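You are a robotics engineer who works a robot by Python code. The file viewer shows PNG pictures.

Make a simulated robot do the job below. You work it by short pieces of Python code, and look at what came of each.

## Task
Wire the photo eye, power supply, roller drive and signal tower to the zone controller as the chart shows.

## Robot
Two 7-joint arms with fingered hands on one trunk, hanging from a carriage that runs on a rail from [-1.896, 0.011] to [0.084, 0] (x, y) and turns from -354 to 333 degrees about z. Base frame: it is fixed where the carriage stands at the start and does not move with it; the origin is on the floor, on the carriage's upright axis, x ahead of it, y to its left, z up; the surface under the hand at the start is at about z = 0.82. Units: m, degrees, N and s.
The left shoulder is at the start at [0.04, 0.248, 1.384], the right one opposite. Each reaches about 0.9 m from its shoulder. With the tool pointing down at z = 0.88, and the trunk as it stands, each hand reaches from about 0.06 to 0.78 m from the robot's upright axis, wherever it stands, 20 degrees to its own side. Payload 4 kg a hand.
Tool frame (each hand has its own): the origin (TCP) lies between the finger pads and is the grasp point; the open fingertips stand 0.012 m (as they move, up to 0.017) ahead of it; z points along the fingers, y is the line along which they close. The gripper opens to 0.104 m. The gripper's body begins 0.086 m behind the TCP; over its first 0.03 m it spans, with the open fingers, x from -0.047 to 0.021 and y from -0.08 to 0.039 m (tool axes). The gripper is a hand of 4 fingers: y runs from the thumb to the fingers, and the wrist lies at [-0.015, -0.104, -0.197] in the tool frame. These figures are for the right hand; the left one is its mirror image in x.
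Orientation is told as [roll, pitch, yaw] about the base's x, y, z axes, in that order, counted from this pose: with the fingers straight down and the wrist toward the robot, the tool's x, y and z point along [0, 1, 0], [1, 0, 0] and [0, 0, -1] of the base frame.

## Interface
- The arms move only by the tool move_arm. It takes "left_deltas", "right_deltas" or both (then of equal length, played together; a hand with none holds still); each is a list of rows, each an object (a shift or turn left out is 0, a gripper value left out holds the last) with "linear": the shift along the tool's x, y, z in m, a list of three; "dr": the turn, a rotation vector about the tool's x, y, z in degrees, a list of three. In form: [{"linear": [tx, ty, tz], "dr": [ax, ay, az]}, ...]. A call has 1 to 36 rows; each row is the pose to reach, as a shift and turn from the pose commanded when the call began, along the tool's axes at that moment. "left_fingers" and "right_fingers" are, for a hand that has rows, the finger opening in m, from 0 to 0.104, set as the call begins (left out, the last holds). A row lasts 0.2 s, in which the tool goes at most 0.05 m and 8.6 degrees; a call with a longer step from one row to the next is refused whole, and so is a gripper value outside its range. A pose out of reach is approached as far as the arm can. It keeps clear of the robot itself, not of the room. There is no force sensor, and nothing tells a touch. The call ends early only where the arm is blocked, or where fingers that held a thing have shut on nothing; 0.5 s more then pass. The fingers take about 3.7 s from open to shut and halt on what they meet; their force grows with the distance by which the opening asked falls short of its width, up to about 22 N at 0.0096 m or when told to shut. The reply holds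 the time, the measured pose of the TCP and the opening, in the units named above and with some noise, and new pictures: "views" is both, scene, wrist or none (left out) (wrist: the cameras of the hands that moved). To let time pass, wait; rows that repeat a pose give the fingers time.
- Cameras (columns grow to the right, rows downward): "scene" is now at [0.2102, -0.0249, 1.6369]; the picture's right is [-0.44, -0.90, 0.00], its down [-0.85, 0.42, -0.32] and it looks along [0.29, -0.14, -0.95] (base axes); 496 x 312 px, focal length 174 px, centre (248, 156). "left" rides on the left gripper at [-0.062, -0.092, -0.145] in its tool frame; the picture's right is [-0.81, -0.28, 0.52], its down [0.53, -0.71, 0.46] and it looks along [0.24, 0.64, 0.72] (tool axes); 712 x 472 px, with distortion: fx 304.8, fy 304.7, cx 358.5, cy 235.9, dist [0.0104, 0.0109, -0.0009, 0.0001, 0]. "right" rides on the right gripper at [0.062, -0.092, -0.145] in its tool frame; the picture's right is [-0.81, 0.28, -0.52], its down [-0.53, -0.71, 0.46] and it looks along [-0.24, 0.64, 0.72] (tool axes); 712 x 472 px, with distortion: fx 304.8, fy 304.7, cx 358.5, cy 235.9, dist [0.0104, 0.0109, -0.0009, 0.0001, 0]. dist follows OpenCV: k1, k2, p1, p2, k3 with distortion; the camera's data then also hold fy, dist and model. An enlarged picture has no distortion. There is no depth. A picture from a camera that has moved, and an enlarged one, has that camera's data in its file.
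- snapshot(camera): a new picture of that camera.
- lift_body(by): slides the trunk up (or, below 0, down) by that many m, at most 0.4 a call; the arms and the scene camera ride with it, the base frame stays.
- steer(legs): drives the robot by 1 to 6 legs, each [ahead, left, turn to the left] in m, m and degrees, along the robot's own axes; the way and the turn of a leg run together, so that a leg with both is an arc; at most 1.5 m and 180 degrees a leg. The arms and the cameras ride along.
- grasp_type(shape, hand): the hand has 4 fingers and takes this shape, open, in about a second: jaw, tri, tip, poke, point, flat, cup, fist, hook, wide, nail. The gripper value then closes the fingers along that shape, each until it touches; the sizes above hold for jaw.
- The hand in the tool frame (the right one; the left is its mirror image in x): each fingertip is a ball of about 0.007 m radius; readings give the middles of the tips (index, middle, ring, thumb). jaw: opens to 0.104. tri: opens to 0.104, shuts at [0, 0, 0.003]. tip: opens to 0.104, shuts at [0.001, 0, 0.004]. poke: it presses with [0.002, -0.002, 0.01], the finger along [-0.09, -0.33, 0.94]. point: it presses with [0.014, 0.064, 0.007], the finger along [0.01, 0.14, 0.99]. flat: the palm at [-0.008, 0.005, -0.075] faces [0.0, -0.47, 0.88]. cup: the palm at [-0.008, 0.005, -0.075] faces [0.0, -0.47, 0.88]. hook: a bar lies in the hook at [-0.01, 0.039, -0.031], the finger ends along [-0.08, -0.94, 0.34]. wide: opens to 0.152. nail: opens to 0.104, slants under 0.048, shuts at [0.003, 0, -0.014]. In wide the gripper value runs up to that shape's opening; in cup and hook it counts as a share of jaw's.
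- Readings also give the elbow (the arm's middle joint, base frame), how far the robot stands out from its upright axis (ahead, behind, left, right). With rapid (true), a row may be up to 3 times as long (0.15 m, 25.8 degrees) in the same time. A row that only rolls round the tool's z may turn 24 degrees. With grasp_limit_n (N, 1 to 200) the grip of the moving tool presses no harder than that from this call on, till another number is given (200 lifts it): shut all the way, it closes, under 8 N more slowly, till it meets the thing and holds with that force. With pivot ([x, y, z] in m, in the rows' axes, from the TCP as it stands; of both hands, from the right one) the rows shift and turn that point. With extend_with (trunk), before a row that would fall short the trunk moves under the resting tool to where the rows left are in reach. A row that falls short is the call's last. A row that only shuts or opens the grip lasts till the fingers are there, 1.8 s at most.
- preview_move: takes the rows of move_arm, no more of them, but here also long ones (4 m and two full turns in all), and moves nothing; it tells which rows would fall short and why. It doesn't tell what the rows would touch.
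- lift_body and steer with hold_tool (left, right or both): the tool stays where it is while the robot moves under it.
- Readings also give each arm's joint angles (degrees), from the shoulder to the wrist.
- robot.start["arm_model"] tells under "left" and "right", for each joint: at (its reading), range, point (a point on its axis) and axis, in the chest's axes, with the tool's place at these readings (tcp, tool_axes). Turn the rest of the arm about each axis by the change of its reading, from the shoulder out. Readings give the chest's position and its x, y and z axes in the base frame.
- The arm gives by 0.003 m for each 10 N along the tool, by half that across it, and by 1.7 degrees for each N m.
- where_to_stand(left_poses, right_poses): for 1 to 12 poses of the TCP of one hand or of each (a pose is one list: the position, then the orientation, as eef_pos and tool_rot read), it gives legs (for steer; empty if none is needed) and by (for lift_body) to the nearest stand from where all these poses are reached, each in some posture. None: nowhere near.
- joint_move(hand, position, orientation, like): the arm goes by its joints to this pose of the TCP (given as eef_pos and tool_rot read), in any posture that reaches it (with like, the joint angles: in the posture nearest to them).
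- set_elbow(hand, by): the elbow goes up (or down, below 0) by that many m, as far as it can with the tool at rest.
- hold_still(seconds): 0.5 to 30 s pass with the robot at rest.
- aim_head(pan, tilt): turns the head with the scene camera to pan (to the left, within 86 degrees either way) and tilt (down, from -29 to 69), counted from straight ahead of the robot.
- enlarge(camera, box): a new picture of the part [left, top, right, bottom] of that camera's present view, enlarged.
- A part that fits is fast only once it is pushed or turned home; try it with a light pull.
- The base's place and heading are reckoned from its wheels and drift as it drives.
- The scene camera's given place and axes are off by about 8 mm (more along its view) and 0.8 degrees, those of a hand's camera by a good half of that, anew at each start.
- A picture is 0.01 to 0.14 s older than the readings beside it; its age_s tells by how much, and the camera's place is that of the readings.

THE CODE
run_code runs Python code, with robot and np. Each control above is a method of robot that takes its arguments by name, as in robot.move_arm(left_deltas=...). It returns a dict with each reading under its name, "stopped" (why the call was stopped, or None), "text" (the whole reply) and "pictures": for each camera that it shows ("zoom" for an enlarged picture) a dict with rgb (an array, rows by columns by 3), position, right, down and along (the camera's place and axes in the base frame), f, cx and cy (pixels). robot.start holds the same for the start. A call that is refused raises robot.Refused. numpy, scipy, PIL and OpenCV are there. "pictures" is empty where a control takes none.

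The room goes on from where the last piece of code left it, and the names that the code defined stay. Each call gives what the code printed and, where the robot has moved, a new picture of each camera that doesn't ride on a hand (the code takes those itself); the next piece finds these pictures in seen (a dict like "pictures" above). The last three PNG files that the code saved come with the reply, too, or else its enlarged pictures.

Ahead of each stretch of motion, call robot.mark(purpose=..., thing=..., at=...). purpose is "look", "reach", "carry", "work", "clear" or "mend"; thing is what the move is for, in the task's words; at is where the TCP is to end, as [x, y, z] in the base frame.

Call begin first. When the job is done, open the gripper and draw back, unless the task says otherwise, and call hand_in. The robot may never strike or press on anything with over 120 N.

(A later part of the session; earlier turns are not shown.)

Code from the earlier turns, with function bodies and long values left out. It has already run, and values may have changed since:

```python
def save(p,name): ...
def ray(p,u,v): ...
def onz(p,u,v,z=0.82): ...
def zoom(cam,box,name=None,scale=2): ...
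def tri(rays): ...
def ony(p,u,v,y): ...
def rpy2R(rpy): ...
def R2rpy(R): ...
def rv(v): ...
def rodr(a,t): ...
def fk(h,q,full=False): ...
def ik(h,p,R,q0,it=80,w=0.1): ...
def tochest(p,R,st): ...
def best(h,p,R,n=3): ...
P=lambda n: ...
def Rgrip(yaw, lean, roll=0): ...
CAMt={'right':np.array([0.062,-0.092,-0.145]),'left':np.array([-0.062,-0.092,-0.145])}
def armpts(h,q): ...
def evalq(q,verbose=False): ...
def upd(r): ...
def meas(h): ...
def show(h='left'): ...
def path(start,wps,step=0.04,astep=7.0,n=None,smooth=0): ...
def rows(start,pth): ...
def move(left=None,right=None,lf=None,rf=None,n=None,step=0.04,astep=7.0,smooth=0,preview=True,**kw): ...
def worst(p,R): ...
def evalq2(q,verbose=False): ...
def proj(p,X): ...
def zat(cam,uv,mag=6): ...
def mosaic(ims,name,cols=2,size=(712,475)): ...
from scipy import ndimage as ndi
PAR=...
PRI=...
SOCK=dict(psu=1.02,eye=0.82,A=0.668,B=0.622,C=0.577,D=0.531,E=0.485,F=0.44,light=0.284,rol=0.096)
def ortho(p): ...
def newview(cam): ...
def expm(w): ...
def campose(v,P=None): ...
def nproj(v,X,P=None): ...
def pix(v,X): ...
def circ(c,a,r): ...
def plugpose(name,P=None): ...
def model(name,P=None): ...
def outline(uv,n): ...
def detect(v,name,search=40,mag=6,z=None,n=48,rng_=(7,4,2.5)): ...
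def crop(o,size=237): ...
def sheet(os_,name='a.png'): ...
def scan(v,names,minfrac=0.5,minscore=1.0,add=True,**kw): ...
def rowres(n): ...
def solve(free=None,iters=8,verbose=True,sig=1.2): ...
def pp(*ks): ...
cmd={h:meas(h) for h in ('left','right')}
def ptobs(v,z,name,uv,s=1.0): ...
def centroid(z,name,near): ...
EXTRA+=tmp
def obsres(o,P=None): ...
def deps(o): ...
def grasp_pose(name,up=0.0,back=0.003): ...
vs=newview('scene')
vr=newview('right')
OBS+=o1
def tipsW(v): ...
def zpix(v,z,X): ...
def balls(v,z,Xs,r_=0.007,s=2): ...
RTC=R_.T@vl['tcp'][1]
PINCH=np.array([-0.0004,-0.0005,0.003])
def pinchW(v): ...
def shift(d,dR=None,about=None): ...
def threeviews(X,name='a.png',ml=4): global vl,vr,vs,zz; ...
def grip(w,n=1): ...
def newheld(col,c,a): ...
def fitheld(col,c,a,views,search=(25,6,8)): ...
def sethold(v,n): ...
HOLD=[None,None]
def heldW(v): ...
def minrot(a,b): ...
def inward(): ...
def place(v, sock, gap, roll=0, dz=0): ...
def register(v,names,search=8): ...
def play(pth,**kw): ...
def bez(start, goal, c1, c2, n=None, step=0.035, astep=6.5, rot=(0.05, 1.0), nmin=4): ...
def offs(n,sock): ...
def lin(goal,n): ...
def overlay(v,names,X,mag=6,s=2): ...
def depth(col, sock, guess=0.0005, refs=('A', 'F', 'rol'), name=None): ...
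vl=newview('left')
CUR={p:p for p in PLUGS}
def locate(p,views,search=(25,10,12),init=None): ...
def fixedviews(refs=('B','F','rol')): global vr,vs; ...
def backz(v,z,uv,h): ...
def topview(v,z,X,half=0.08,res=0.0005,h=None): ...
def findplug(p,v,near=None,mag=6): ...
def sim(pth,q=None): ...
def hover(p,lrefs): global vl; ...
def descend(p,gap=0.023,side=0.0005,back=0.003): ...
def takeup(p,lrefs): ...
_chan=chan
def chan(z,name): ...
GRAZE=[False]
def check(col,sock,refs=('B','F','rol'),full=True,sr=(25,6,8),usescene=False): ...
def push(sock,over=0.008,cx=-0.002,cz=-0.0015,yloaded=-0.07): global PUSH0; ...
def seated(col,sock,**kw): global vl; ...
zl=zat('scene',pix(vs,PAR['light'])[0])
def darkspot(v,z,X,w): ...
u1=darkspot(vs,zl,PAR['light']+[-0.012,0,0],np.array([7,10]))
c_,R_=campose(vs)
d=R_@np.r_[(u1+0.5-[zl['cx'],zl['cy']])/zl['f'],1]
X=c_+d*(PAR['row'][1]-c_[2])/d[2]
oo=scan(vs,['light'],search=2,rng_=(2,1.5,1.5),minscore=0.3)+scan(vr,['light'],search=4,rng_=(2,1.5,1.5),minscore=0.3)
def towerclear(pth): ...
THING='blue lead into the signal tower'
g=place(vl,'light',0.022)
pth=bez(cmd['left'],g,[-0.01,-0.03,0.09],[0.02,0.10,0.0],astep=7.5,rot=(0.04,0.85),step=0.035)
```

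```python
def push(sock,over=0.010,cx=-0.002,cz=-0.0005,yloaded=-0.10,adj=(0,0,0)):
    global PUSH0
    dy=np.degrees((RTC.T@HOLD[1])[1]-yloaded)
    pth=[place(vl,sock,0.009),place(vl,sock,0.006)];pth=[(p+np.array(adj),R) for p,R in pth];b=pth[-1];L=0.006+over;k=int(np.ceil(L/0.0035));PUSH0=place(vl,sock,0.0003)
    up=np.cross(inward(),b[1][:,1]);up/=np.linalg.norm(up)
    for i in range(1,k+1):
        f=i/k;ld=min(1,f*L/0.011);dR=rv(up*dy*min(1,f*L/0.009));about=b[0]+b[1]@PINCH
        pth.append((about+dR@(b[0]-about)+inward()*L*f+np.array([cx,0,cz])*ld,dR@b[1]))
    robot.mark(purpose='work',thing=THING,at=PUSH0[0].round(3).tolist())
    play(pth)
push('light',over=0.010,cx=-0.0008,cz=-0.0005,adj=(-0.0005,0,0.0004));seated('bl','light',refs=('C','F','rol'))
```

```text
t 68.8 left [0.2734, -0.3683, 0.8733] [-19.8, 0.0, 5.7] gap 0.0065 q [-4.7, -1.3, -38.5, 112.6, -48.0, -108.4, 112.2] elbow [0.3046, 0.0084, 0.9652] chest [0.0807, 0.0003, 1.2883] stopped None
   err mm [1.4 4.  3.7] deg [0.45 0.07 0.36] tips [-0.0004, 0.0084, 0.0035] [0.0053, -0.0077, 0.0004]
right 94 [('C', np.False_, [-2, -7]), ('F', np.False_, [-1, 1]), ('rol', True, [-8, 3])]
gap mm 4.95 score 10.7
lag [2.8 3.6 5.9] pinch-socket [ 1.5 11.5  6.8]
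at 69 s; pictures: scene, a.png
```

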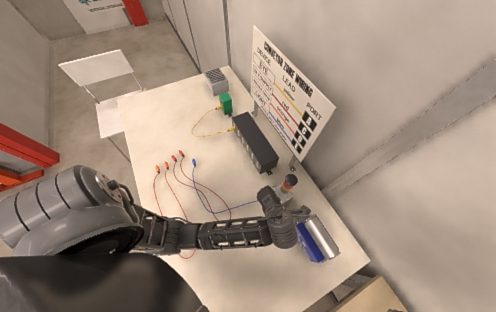

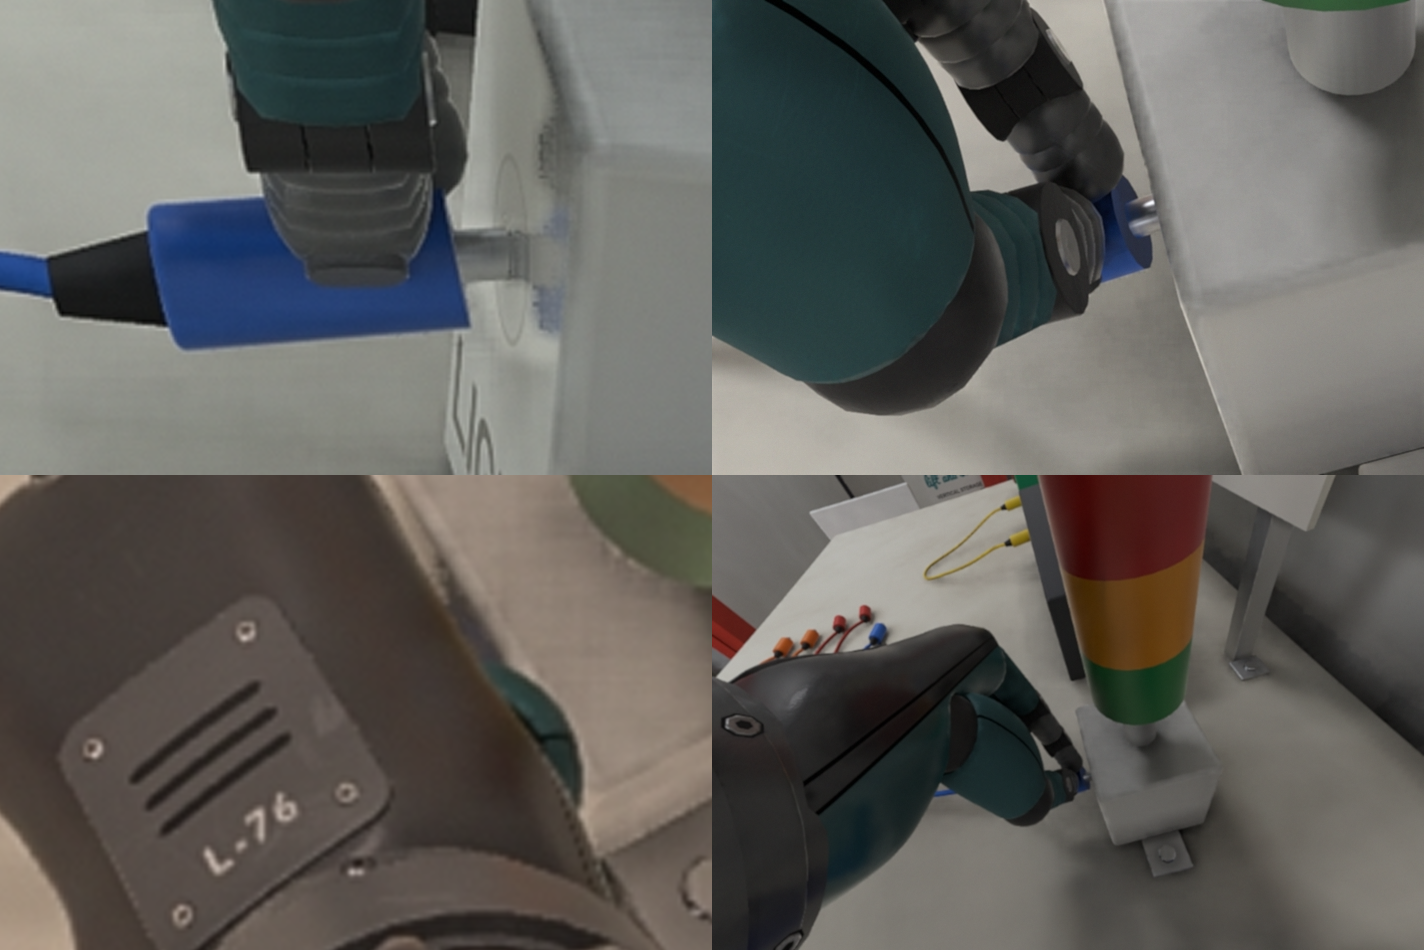

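```python
robot.mark(purpose='mend',thing=THING,at=(cmd['left'][0]+[0,0.013,-0.003]).round(3).tolist())
gA=shift([0.001,0.003,0.0015])
play(lin(gA,2)+[gA]*3,left_fingers=0.021);seated('bl','light',refs=('rol',))
```

```text
t 70.0 left [0.2723, -0.371, 0.8732] [-20.4, 0.0, 5.4] gap 0.0234 q [-4.9, -1.1, -38.4, 112.7, -47.9, -107.9, 112.2] elbow [0.3077, 0.0113, 0.9614] chest [0.0818, -0.0007, 1.2902] stopped None
   err mm [-0.7 -1.7  2.1] deg [-0.15  0.01  0.06] tips [-0.0004, 0.0177, 0.0038] [-0.0003, -0.0181, 0.0025]
right 97 [('rol', True, [-6, 1])]
gap mm 5.00 score 10.3
lag [ 1.3 -2.4  1. ] pinch-socket [1.  8.5 3.4]
at 70 s; pictures: scene, a.png
```

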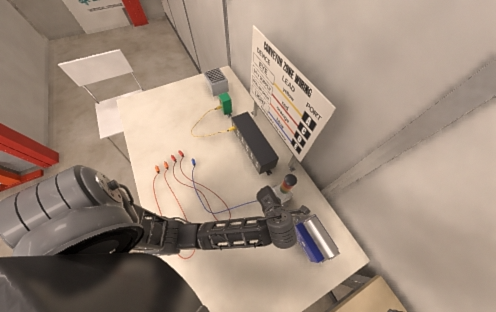

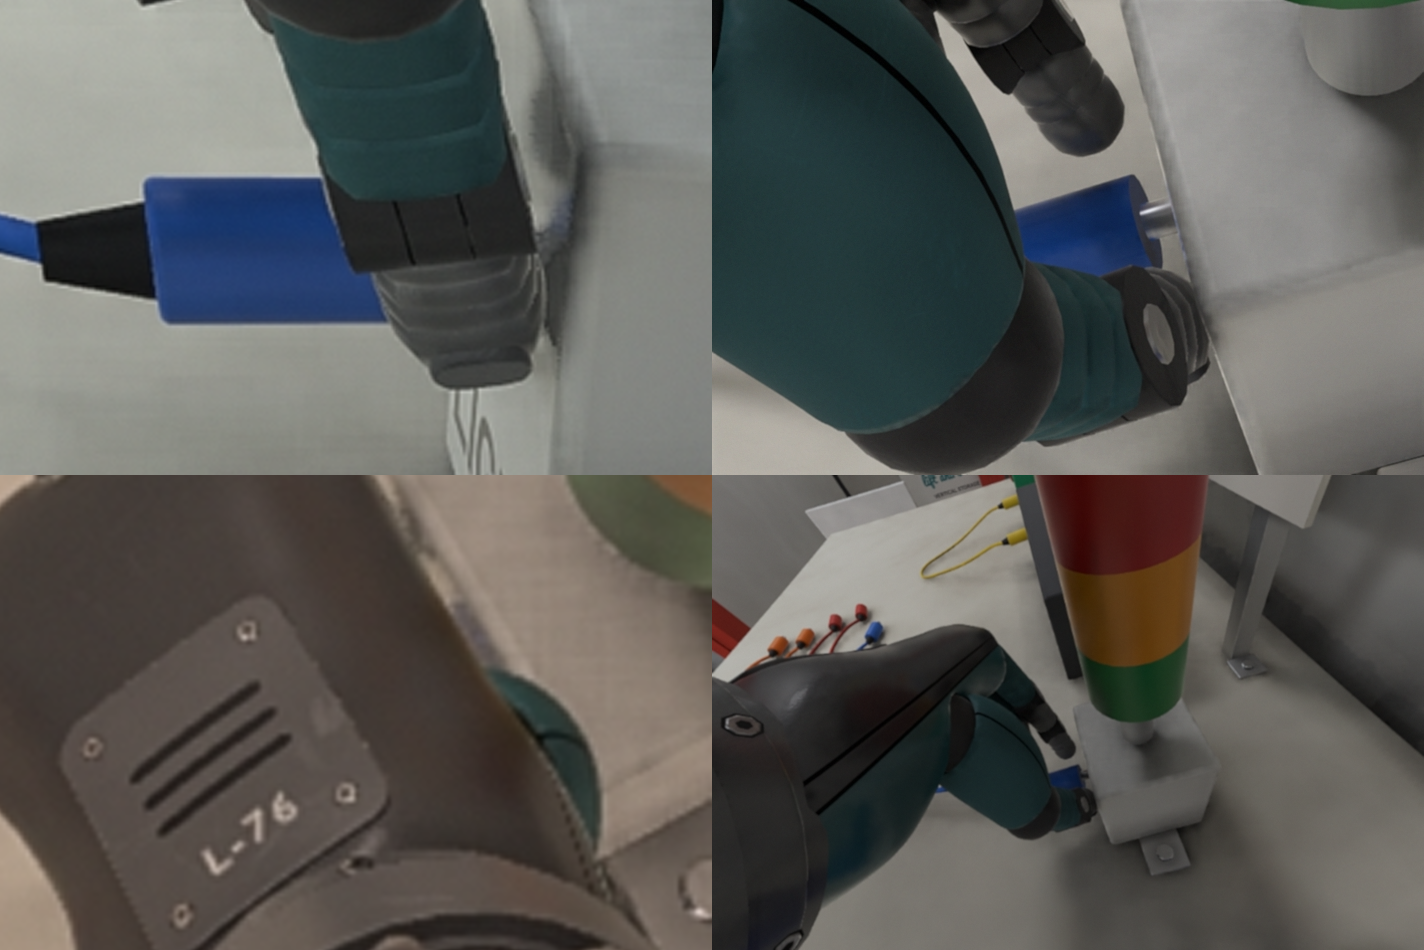

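```python
threeviews(PAR['light']+[0,0.015,0]);register(vr,['rol',CUR['re2']],10);register(vl,['re1','re2','or1','or2'],20)
n,out=fitheld('bl',PAR['light']+[0,0.019,-0.0013],np.array([0,-0.997,0.07]),[vl,vr],(30,6,10));solve(free=[n,'v%d'%vl['id']],verbose=False);offs(n,'light');sheet(out,'b.png')
c,a=plugpose(n);print((c-PAR['light'])*1000,(pinchW(vl)-PAR['light'])*1000);OBS[:]=[o for o in OBS if o['v']<vl['id']]
```

```text
right 102 [('rol', True, [-6, 1]), ('re2', np.False_, [7, 6])]
left 100 [('re1', True, [0, -1]), ('re2', True, [1, -1]), ('or1', True, [-1, -1]), ('or2', True, [0, -1])]
blH20 [ 273.4 -362.4  863.8] [-94.2   8.2] +- [0.1 0.1 0.2] [0.9 1.1]
pin tip off-axis mm x -1.15 z 1.26; face gap 5.31; yaw -4.1 pitch 8.6
[ 0.66306595 19.11371726 -2.33066678] [ 1.7177516  10.33557438  3.11767416]
at 70 s; pictures: a.png, b.png
```

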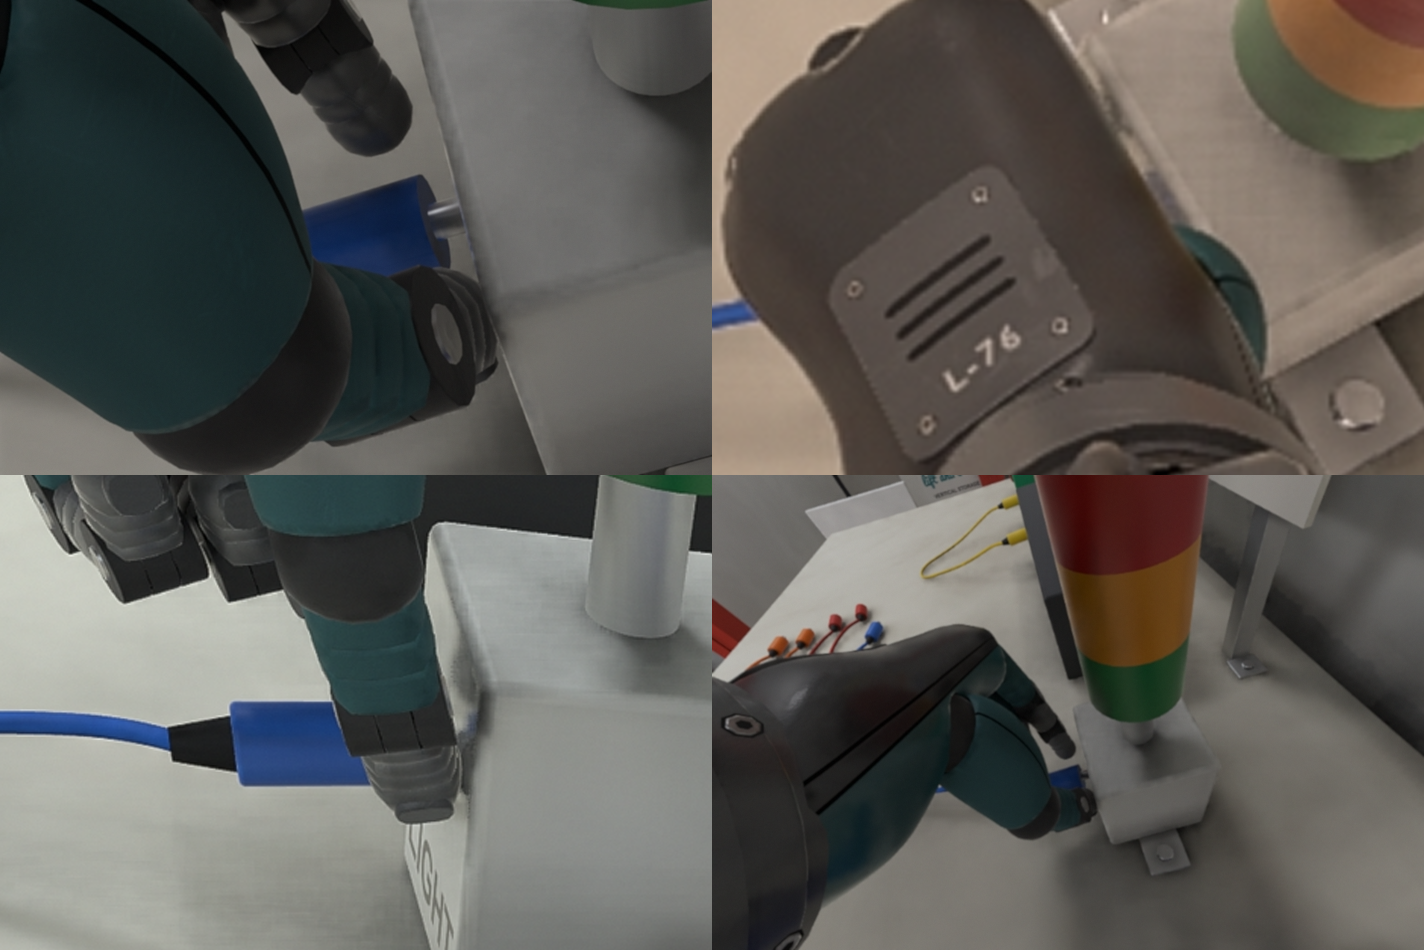

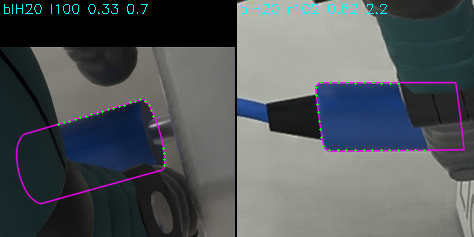

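```python
play(lin(shift([0.0,0.013,-0.0062],rv([0,0,-2])),2));grip(0.0)
threeviews(PAR['light']+[0,0.015,0]);register(vr,['rol','F'],10);register(vl,['re1','re2','or1','or2'],20)
n,out=fitheld('bl',c,a,[vl,vr],(30,6,10));solve(free=[n,'v%d'%vl['id']],verbose=False);offs(n,'light');sheet(out,'b.png');sethold(vl,n)
c,a=plugpose(n);print((c-PAR['light'])*1000,(pinchW(vl)-PAR['light'])*1000,'lag',(pinchW(vl)-cmd['left'][0]-cmd['left'][1]@PINCH)*1000);OBS[:]=[o for o in OBS if o['v']<vl['id']]
```

```text
t 70.8 left [0.2735, -0.3569, 0.8674] [-20.3, 0.2, 3.6] gap 0.023 q [-7.4, 0.8, -39.2, 114.9, -47.7, -106.5, 112.2] elbow [0.3112, 0.0292, 0.9632] chest [0.0819, -0.0006, 1.2902] stopped None
   err mm [ 0.4 -0.6  2.5] deg [-0.06  0.22  0.26] tips [-0.0004, 0.0177, 0.0038] [0.0002, -0.0182, 0.0035]
t 72.4 left [0.2735, -0.3572, 0.8675] [-20.3, 0.2, 3.6] gap 0.0107 q [-7.4, 0.8, -39.1, 114.9, -47.7, -106.6, 112.2] elbow [0.3116, 0.0279, 0.9654] chest [0.0819, -0.0007, 1.2902] stopped None
[[-0.0003, 0.0096, 0.0035], [0.0087, -0.0028, -0.0526], [0.0249, -0.0071, -0.0615], [-0.0005, -0.0123, 0.0021]]
right 105 [('rol', True, [-6, 1]), ('F', True, [-4, 1])]
left 103 [('re1', True, [-13, -2]), ('re2', True, [-12, -3]), ('or1', True, [-15, -3]), ('or2', True, [-14, -2])]
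blH21 [ 271.5 -361.6  865.3] [-89.3   2.7] +- [0.1 0.1 0.2] [0.3 0.5]
pin tip off-axis mm x -0.36 z 0.27; face gap 5.76; yaw 0.3 pitch 3.9
plug in tool from pinch mm [-3.8 -1.9  0.8] axis [-0.956 -0.065  0.285]
[-0.33931062 19.73051675 -1.34703925] [ 1.34919488 23.70716881 -1.95077529] lag [ 1.66410499 -0.17037572  1.89074734]
at 72 s; pictures: scene, a.png, b.png
```

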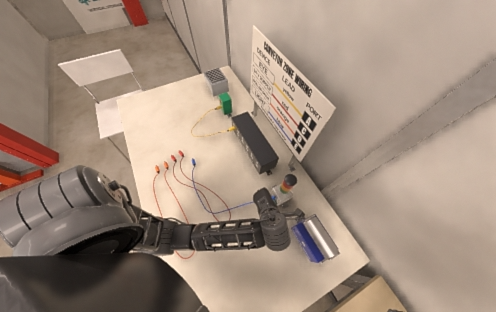

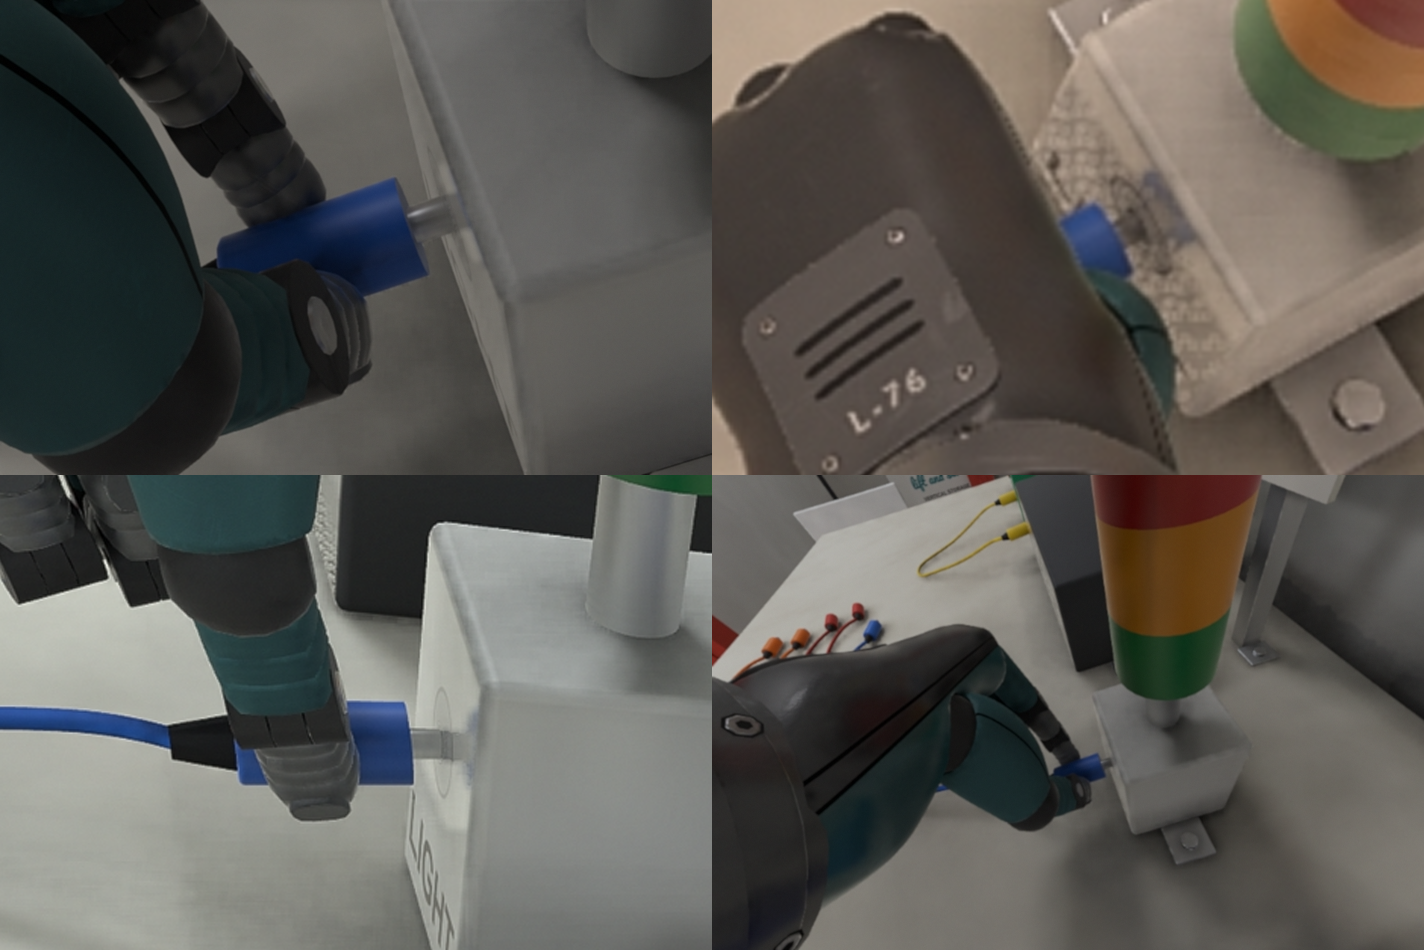

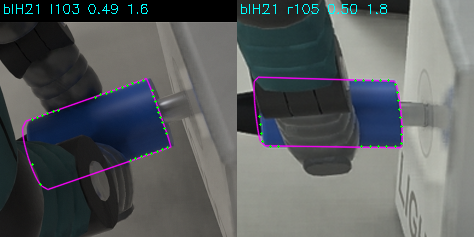

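```python
robot.mark(purpose='work',thing=THING,at=place(vl,'light',0)[0].round(3).tolist())
b_=place(vl,'light',0.0053);about=b_[0]+b_[1]@PINCH;dR=rv([0,0,2]);e_=(about+dR@(b_[0]-about)+inward()*0.010+[-0.0005,0,-0.0003],dR@b_[1])
play(lin(b_,1)+path(b_,[e_],n=4));seated('bl','light',refs=('rol',))
```

```text
t 73.9 left [0.2736, -0.3617, 0.8679] [-15.8, -0.2, 5.1] gap 0.0103 q [-3.2, -0.6, -38.6, 111.7, -45.4, -111.7, 110.2] elbow [0.3079, 0.0016, 0.9666] chest [0.0804, 0.001, 1.2895] stopped None
   err mm [0.7 5.2 1.6] deg [0.59 0.11 0.05] tips [-0.0011, 0.0109, 0.0042] [0.0032, -0.0118, 0.0021]
right 106 [('rol', True, [-6, -4])]
gap mm 4.55 score 16.7
lag [2.6 7.7 1.6] pinch-socket [ 2.2 21.2 -1. ]
at 74 s; pictures: scene, a.png
```

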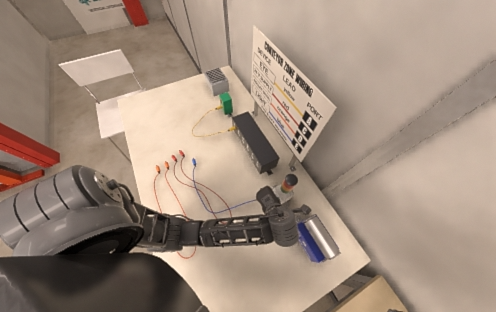

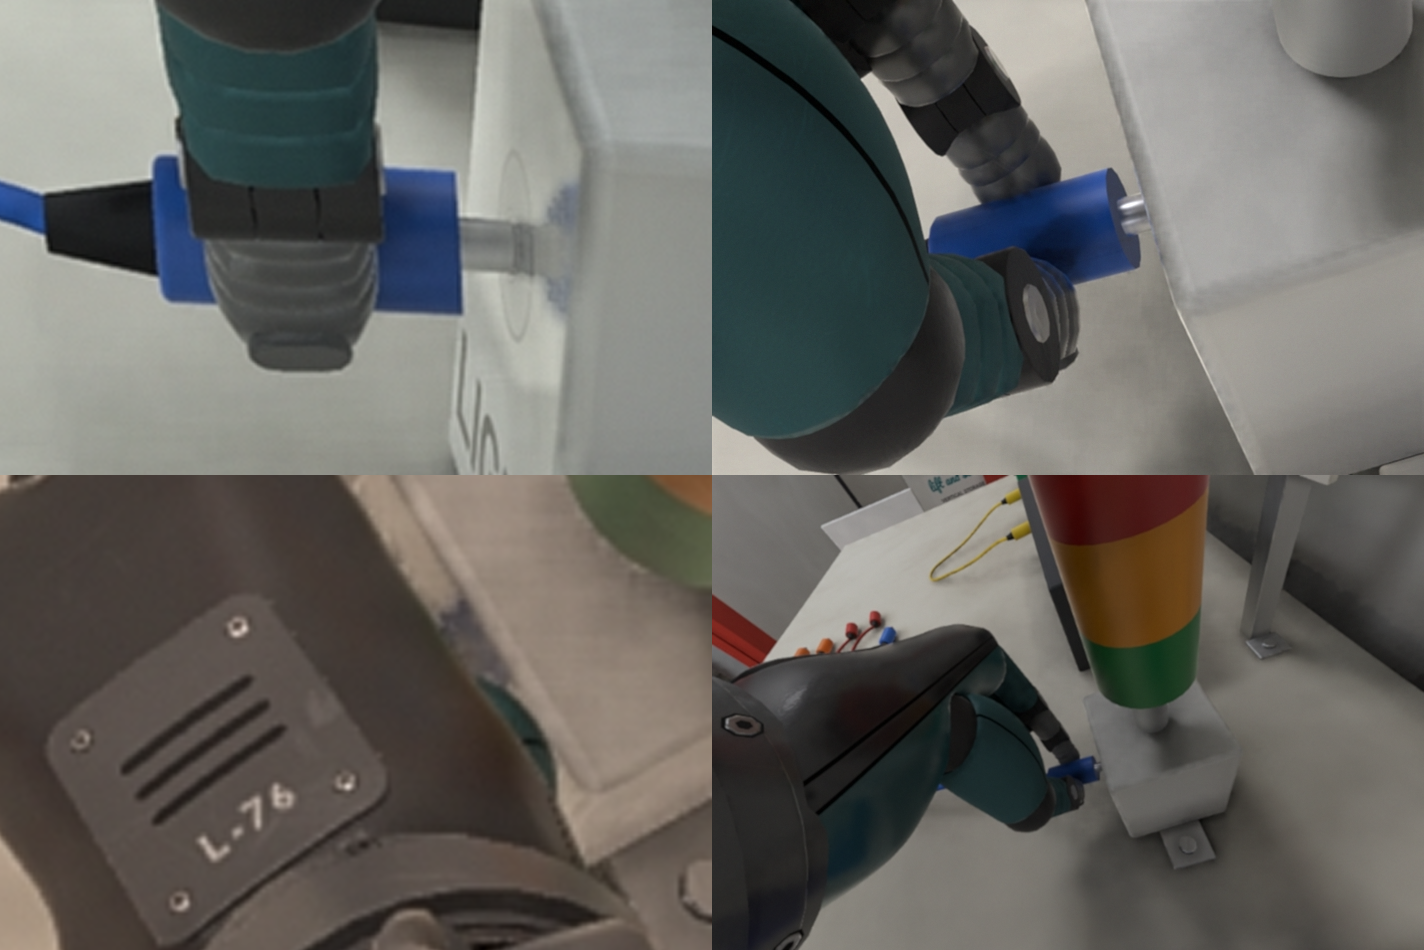

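```python
g1_=shift([-0.0012,0,0.0006]+inward()*0.001,rv([0,0,1]));g2_=(g1_[0]+inward()*0.006,g1_[1]);towerclear([(g2_[0]+[0,0.005,0],g2_[1])])
play(lin(g1_,1)+path(g1_,[g2_],n=3));seated('bl','light',refs=('rol',))
```

```text
tower clearance 0.022
t 75.2 left [0.2732, -0.3674, 0.8663] [-15.7, -0.5, 6.5] gap 0.0097 q [-1.0, -0.6, -39.2, 109.9, -44.3, -113.5, 111.8] elbow [0.3146, -0.0082, 0.9659] chest [0.0806, 0.0014, 1.2894] stopped None
   err mm [ 1.5  6.4 -0.6] deg [ 0.72 -0.17  0.45] tips [-0.0011, 0.0109, 0.0042] [0.0078, -0.0096, 0.001]
right 109 [('rol', True, [-5, -4])]
gap mm 4.10 score 15.6
lag [2.3 8.  0.4] pinch-socket [ 0.6 14.5 -1.6]
at 75 s; pictures: scene, a.png
```

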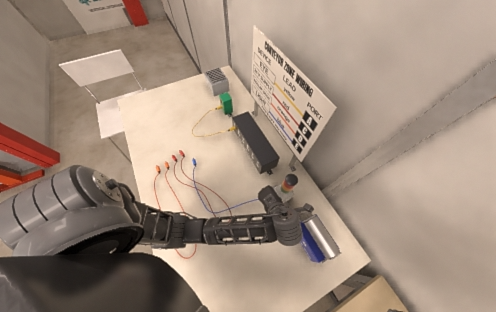

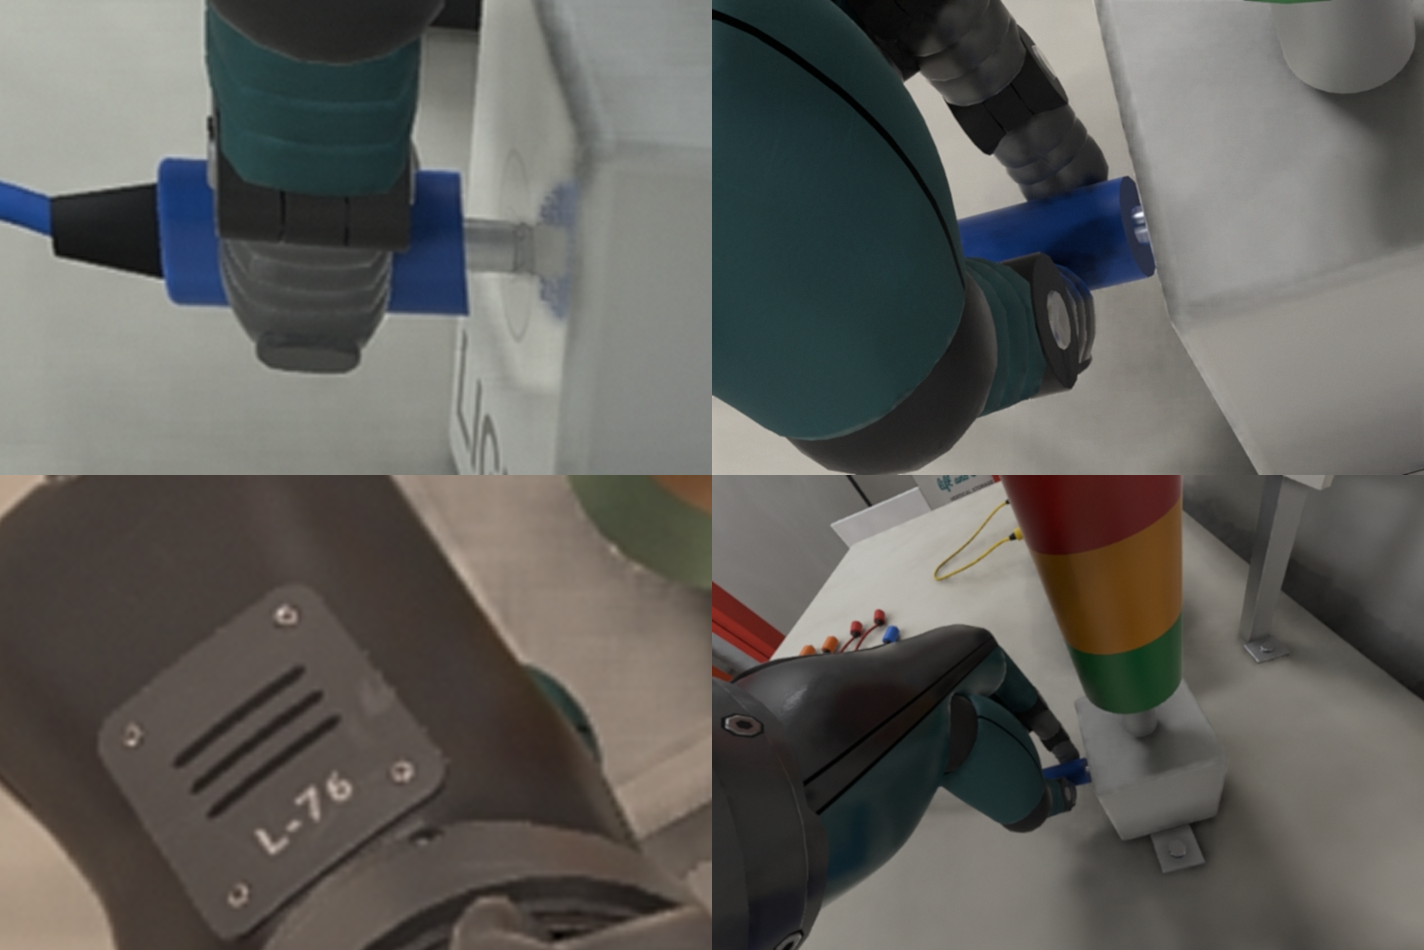

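```python
def chan(z,name):
    I=_chan(z,name)
    if name in SOCK: return I*3 if (z['rgb'].shape[1]==712 and GRAZE[0]) else I
    if 'H' in name:
        mx=np.asarray(z['rgb']).astype(np.float32).max(2);return ndi.gaussian_filter(I,0.5)/(ndi.gaussian_filter(mx,0.5)+25)*150
    return I
def loaded(col,sock,gap,rrefs=('rol',),lrefs=('re1','re2','or1','or2')):
    threeviews(PAR[sock]+[0,0.015,0]);register(vr,list(rrefs),10);register(vl,[CUR.get(x,x) for x in lrefs],20)
    n,out=fitheld(col,PAR[sock]-inward()*(0.014+gap),inward(),[vl,vr],(30,6,10))
    def con(P):
        c,a=plugpose(n,P);d=c+a*(0.014+gap+0.001)-P[sock];return d[[0,2]]/0.0004
    EXTRA.append(([n],con));solve(free=[n,'v%d'%vl['id'],'v%d'%vr['id']],verbose=False);EXTRA.pop()
    offs(n,sock);sethold(vl,n);c,a=plugpose(n);print('plug',((c-PAR[sock])*1000).round(1),'pinch',((pinchW(vl)-PAR[sock])*1000).round(1),'lag',((pinchW(vl)-cmd['left'][0]-cmd['left'][1]@PINCH)*1000).round(1))
    mosaic([crop(o,600) for o in out],'b.png',size=(600,600));OBS[:]=[o for o in OBS if o['v']<vl['id']];return n
n=loaded('bl','light',0.0044,rrefs=('rol','light'))
```

```text
right 114 [('rol', True, [-5, -4]), ('light', np.False_, [-9, -5])]
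left 112 [('re1', True, [-10, 3]), ('re2', True, [-9, 2]), ('or1', np.False_, [-12, 3]), ('or2', True, [-11, 3])]
blH22 [ 273.6 -363.4  865.1] [-97.1   7.7] +- [0.1 0.  0.2] [0.4 0.5]
pin tip off-axis mm x -0.63 z 0.48; face gap 4.36; yaw -5.7 pitch 5.6
plug in tool from pinch mm [ 4.1  0.2 -1. ] axis [-0.962 -0.217  0.166]
plug [ 1.9 18.2 -1.9] pinch [ 2.1 14.  -1.7] lag [3.8 7.5 0.2]
at 75 s; pictures: a.png, b.png
```

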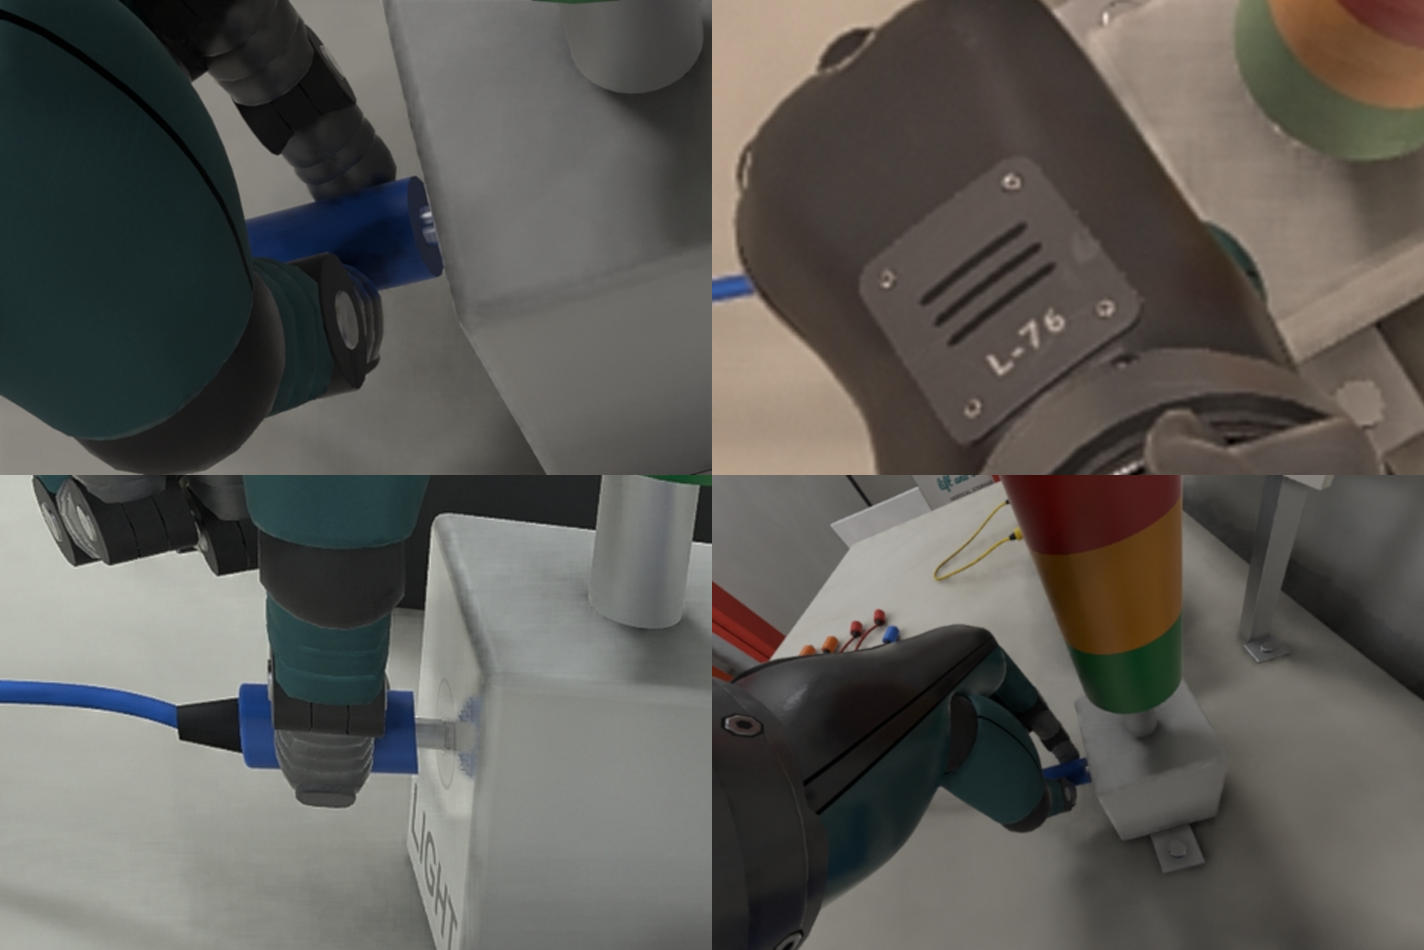

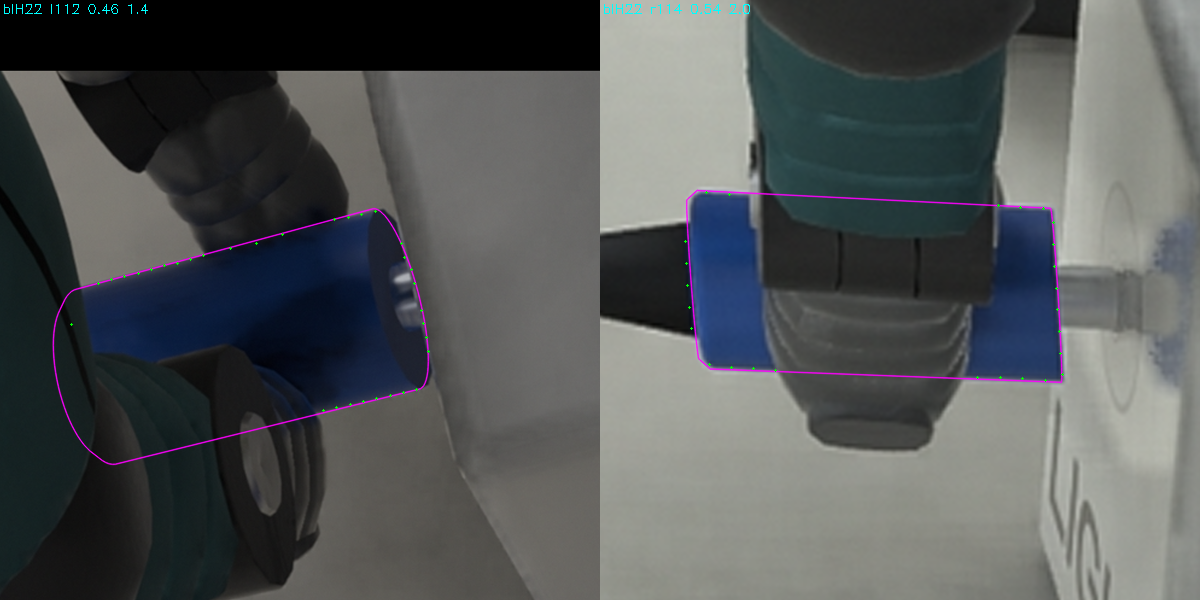

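```python
g1_=shift([-0.0016,0,0.0022]+inward()*0.0005,rv([0,0,8])@rv([-1.5,0,0]))
play(lin(g1_,3));g1,_=depth('bl','light',refs=('rol',));n=loaded('bl','light',max(g1+0.0003,0))
```

```text
t 76.1 left [0.2731, -0.3687, 0.8693] [-16.9, -0.4, 14.4] gap 0.0093 q [-0.6, -4.1, -37.9, 107.3, -47.3, -115.9, 117.1] elbow [0.2964, -0.0168, 0.9654] chest [0.0815, 0.0005, 1.289] stopped None
   err mm [3.2 5.5 0.3] deg [ 1.04 -0.05  0.34] tips [-0.0004, 0.0116, 0.0039] [0.0102, -0.0084, 0.0008]
right 115 [('rol', True, [-6, -5])]
gap mm 2.95 score 12.5
right 118 [('rol', True, [-6, -5])]
left 116 [('re1', True, [-5, -1]), ('re2', True, [-4, -1]), ('or1', True, [-6, -2]), ('or2', True, [-5, -1])]
blH23 [ 272.  -362.8  866.3] [-87.3  -3.7] +- [0.1 0.1 0.2] [0.4 0.7]
pin tip off-axis mm x -0.19 z -0.13; face gap 4.42; yaw 0.2 pitch 0.7
plug in tool from pinch mm [ 6.3  1.  -2.3] axis [-0.929 -0.254  0.27 ]
plug [-0.1 18.4 -0.4] pinch [ 0.5 11.6 -0.7] lag [ 3.8  5.7 -1. ]
at 76 s; pictures: scene, a.png, b.png
```

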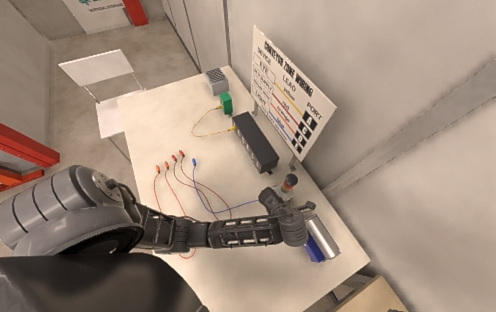

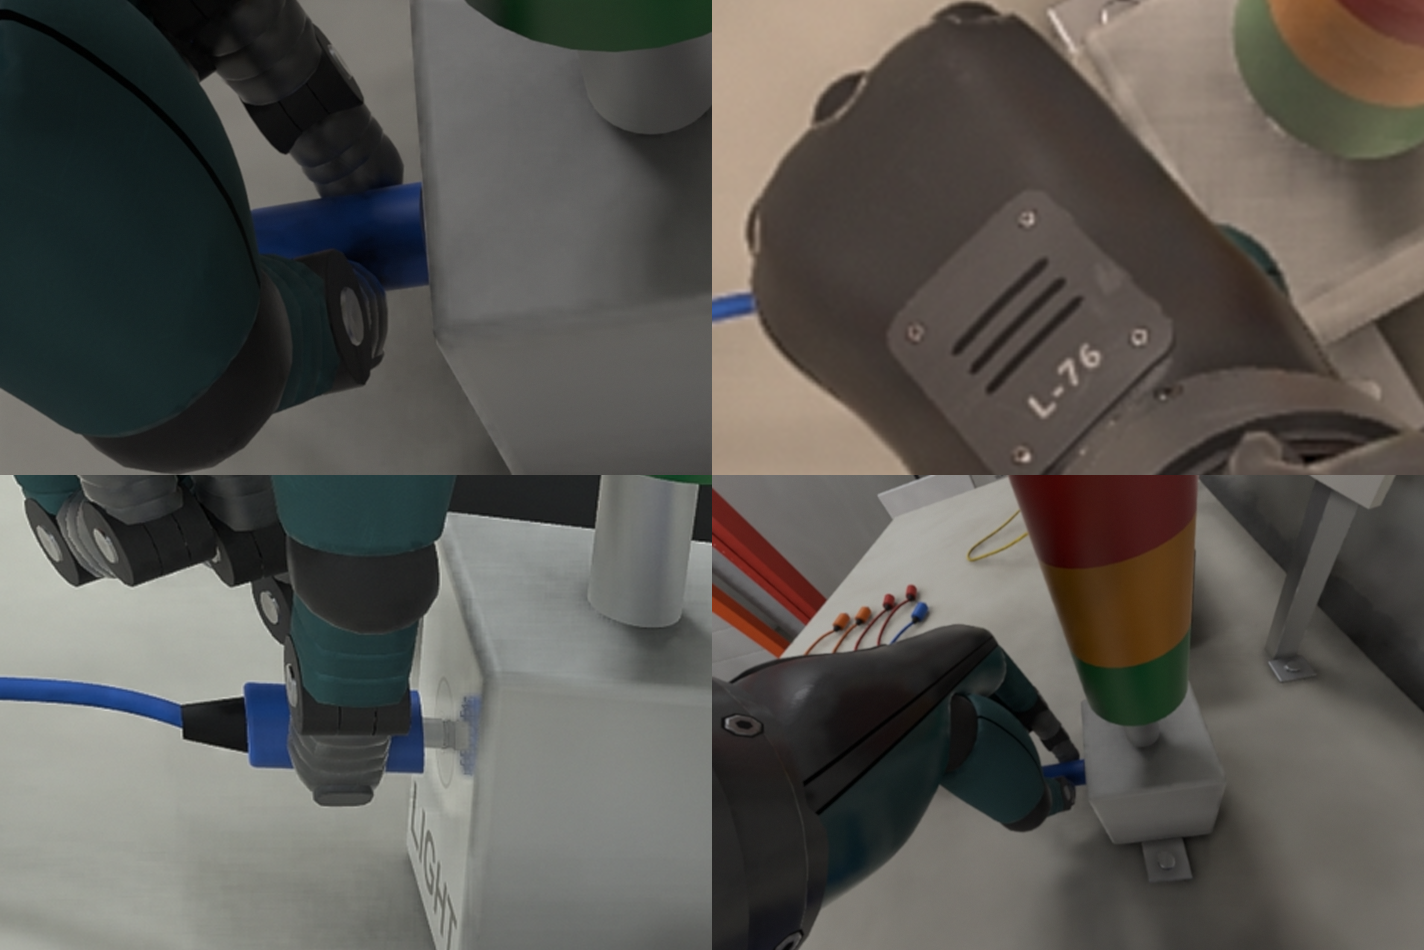

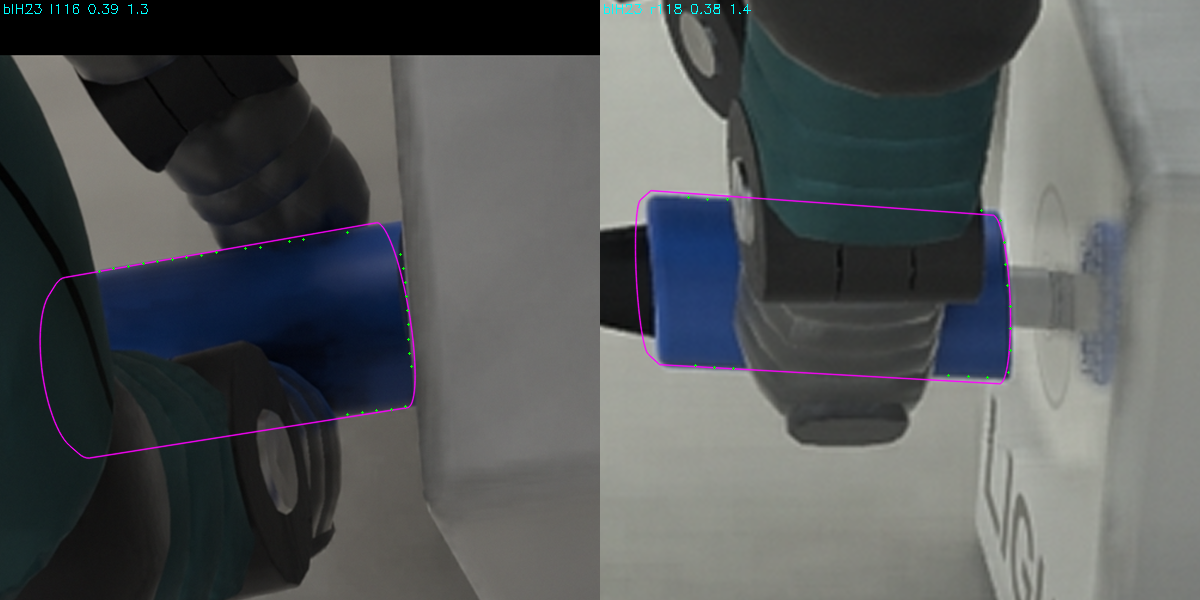

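```python
g1_=shift([0,0,0.0005]+inward()*0.005,rv([-2,0,0]))
play(lin(g1_,3));seated('bl','light',refs=('rol',))
```

```text
t 77.3 left [0.2714, -0.3727, 0.8694] [-18.6, 0.0, 14.3] gap 0.0094 q [0.6, -2.5, -39.4, 107.1, -45.5, -116.0, 119.8] elbow [0.3032, -0.0182, 0.9679] chest [0.0823, 0.0021, 1.29] stopped None
   err mm [ 1.6  6.4 -0.1] deg [ 1.29 -0.08  0.24] tips [-0.0004, 0.0116, 0.0039] [0.008, -0.009, 0.0011]
right 119 [('rol', True, [-7, 0])]
gap mm -1.00 score 11.0
lag [ 3.9  8.1 -1.3] pinch-socket [ 0.6  9.1 -0.5]
at 77 s; pictures: scene, a.png
```

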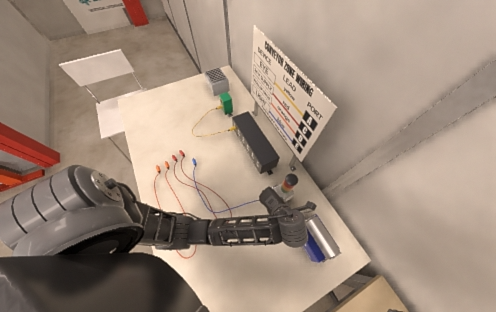

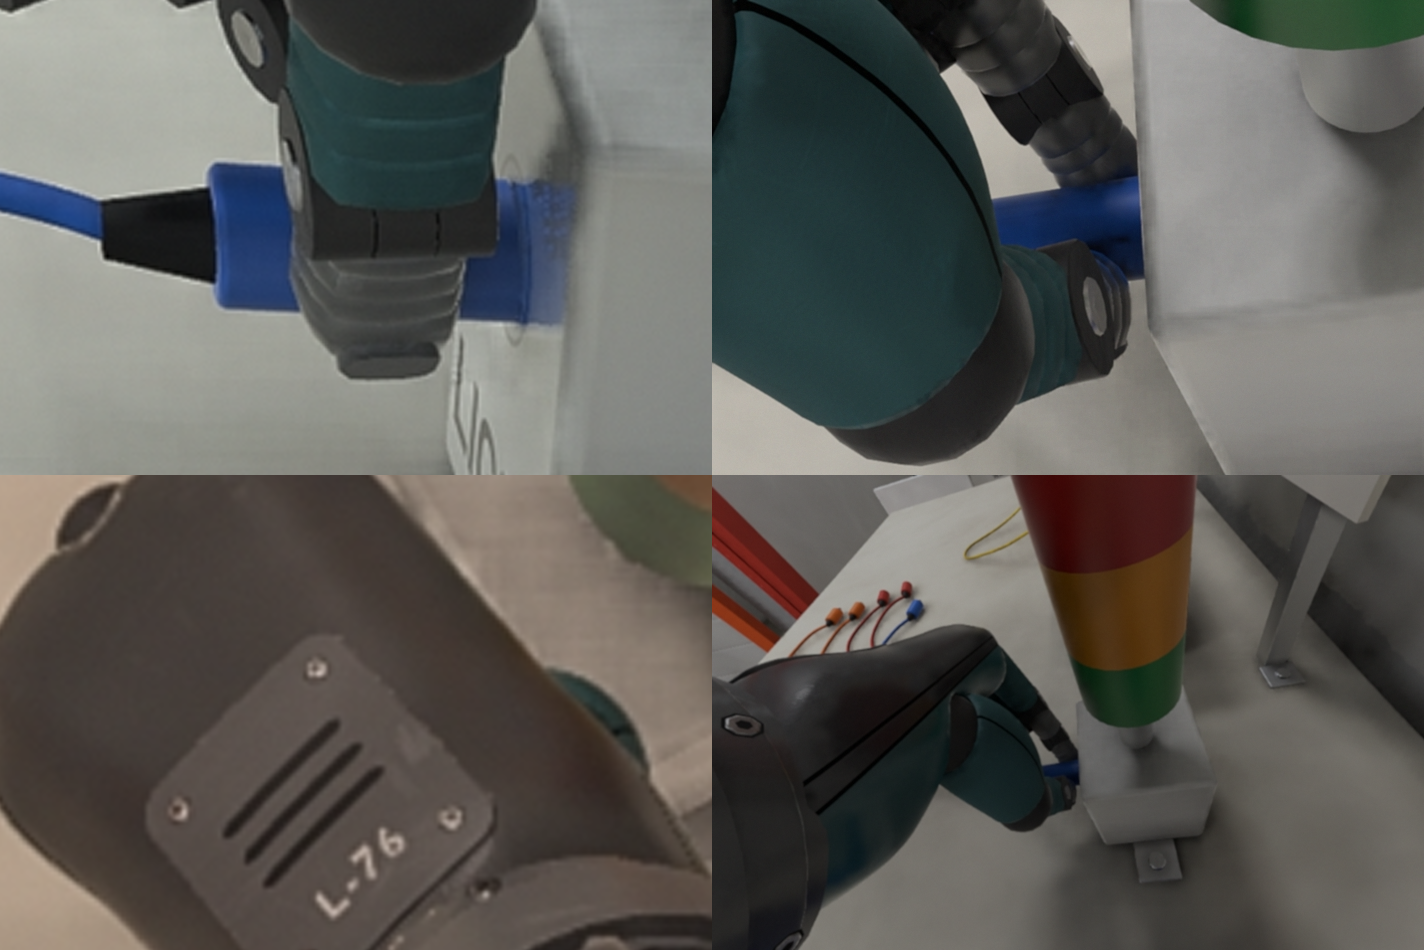

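```python
play(lin(shift(-inward()*0.0145+[0.003,0,-0.0028],rv([0,0,-11])),4));g1=seated('bl','light',refs=('rol',))
fixedviews(refs=('B','rol','or1','re2'));ini=findplug('bl1',vs);sheet(locate('bl1',[vs,vr,vl],init=ini),'b.png')
```

```text
t 78.5 left [0.2731, -0.3679, 0.8694] [-19.9, 0.4, 3.3] gap 0.0095 q [-2.7, 3.6, -41.3, 113.7, -42.5, -109.9, 114.3] elbow [0.3341, 0.0026, 0.9622] chest [0.0808, -0.001, 1.2892] stopped None
   err mm [-0.1 -3.2  2.7] deg [-0.07  0.01  0.25] tips [-0.0006, 0.0109, 0.0039] [0.0054, -0.0108, 0.0014]
right 122 [('rol', True, [-7, 4])]
gap mm -0.25 score 9.8
lag [ 1.2 -2.   2.8] pinch-socket [ 1.1 13.5  0.7]
scene 125 [('B', True, [0, 1]), ('rol', True, [0, 1]), ('or1', True, [0, -1]), ('re2', True, [-1, -1])]
right 126 [('B', np.False_, [-7, -10]), ('rol', True, [-7, 4]), ('re2', np.False_, [8, 1])]
bl1 [ 594.5 -140.7] -5.3 moved [ 3.3  1.8 16.2]
at 78 s; pictures: scene, a.png, b.png
```

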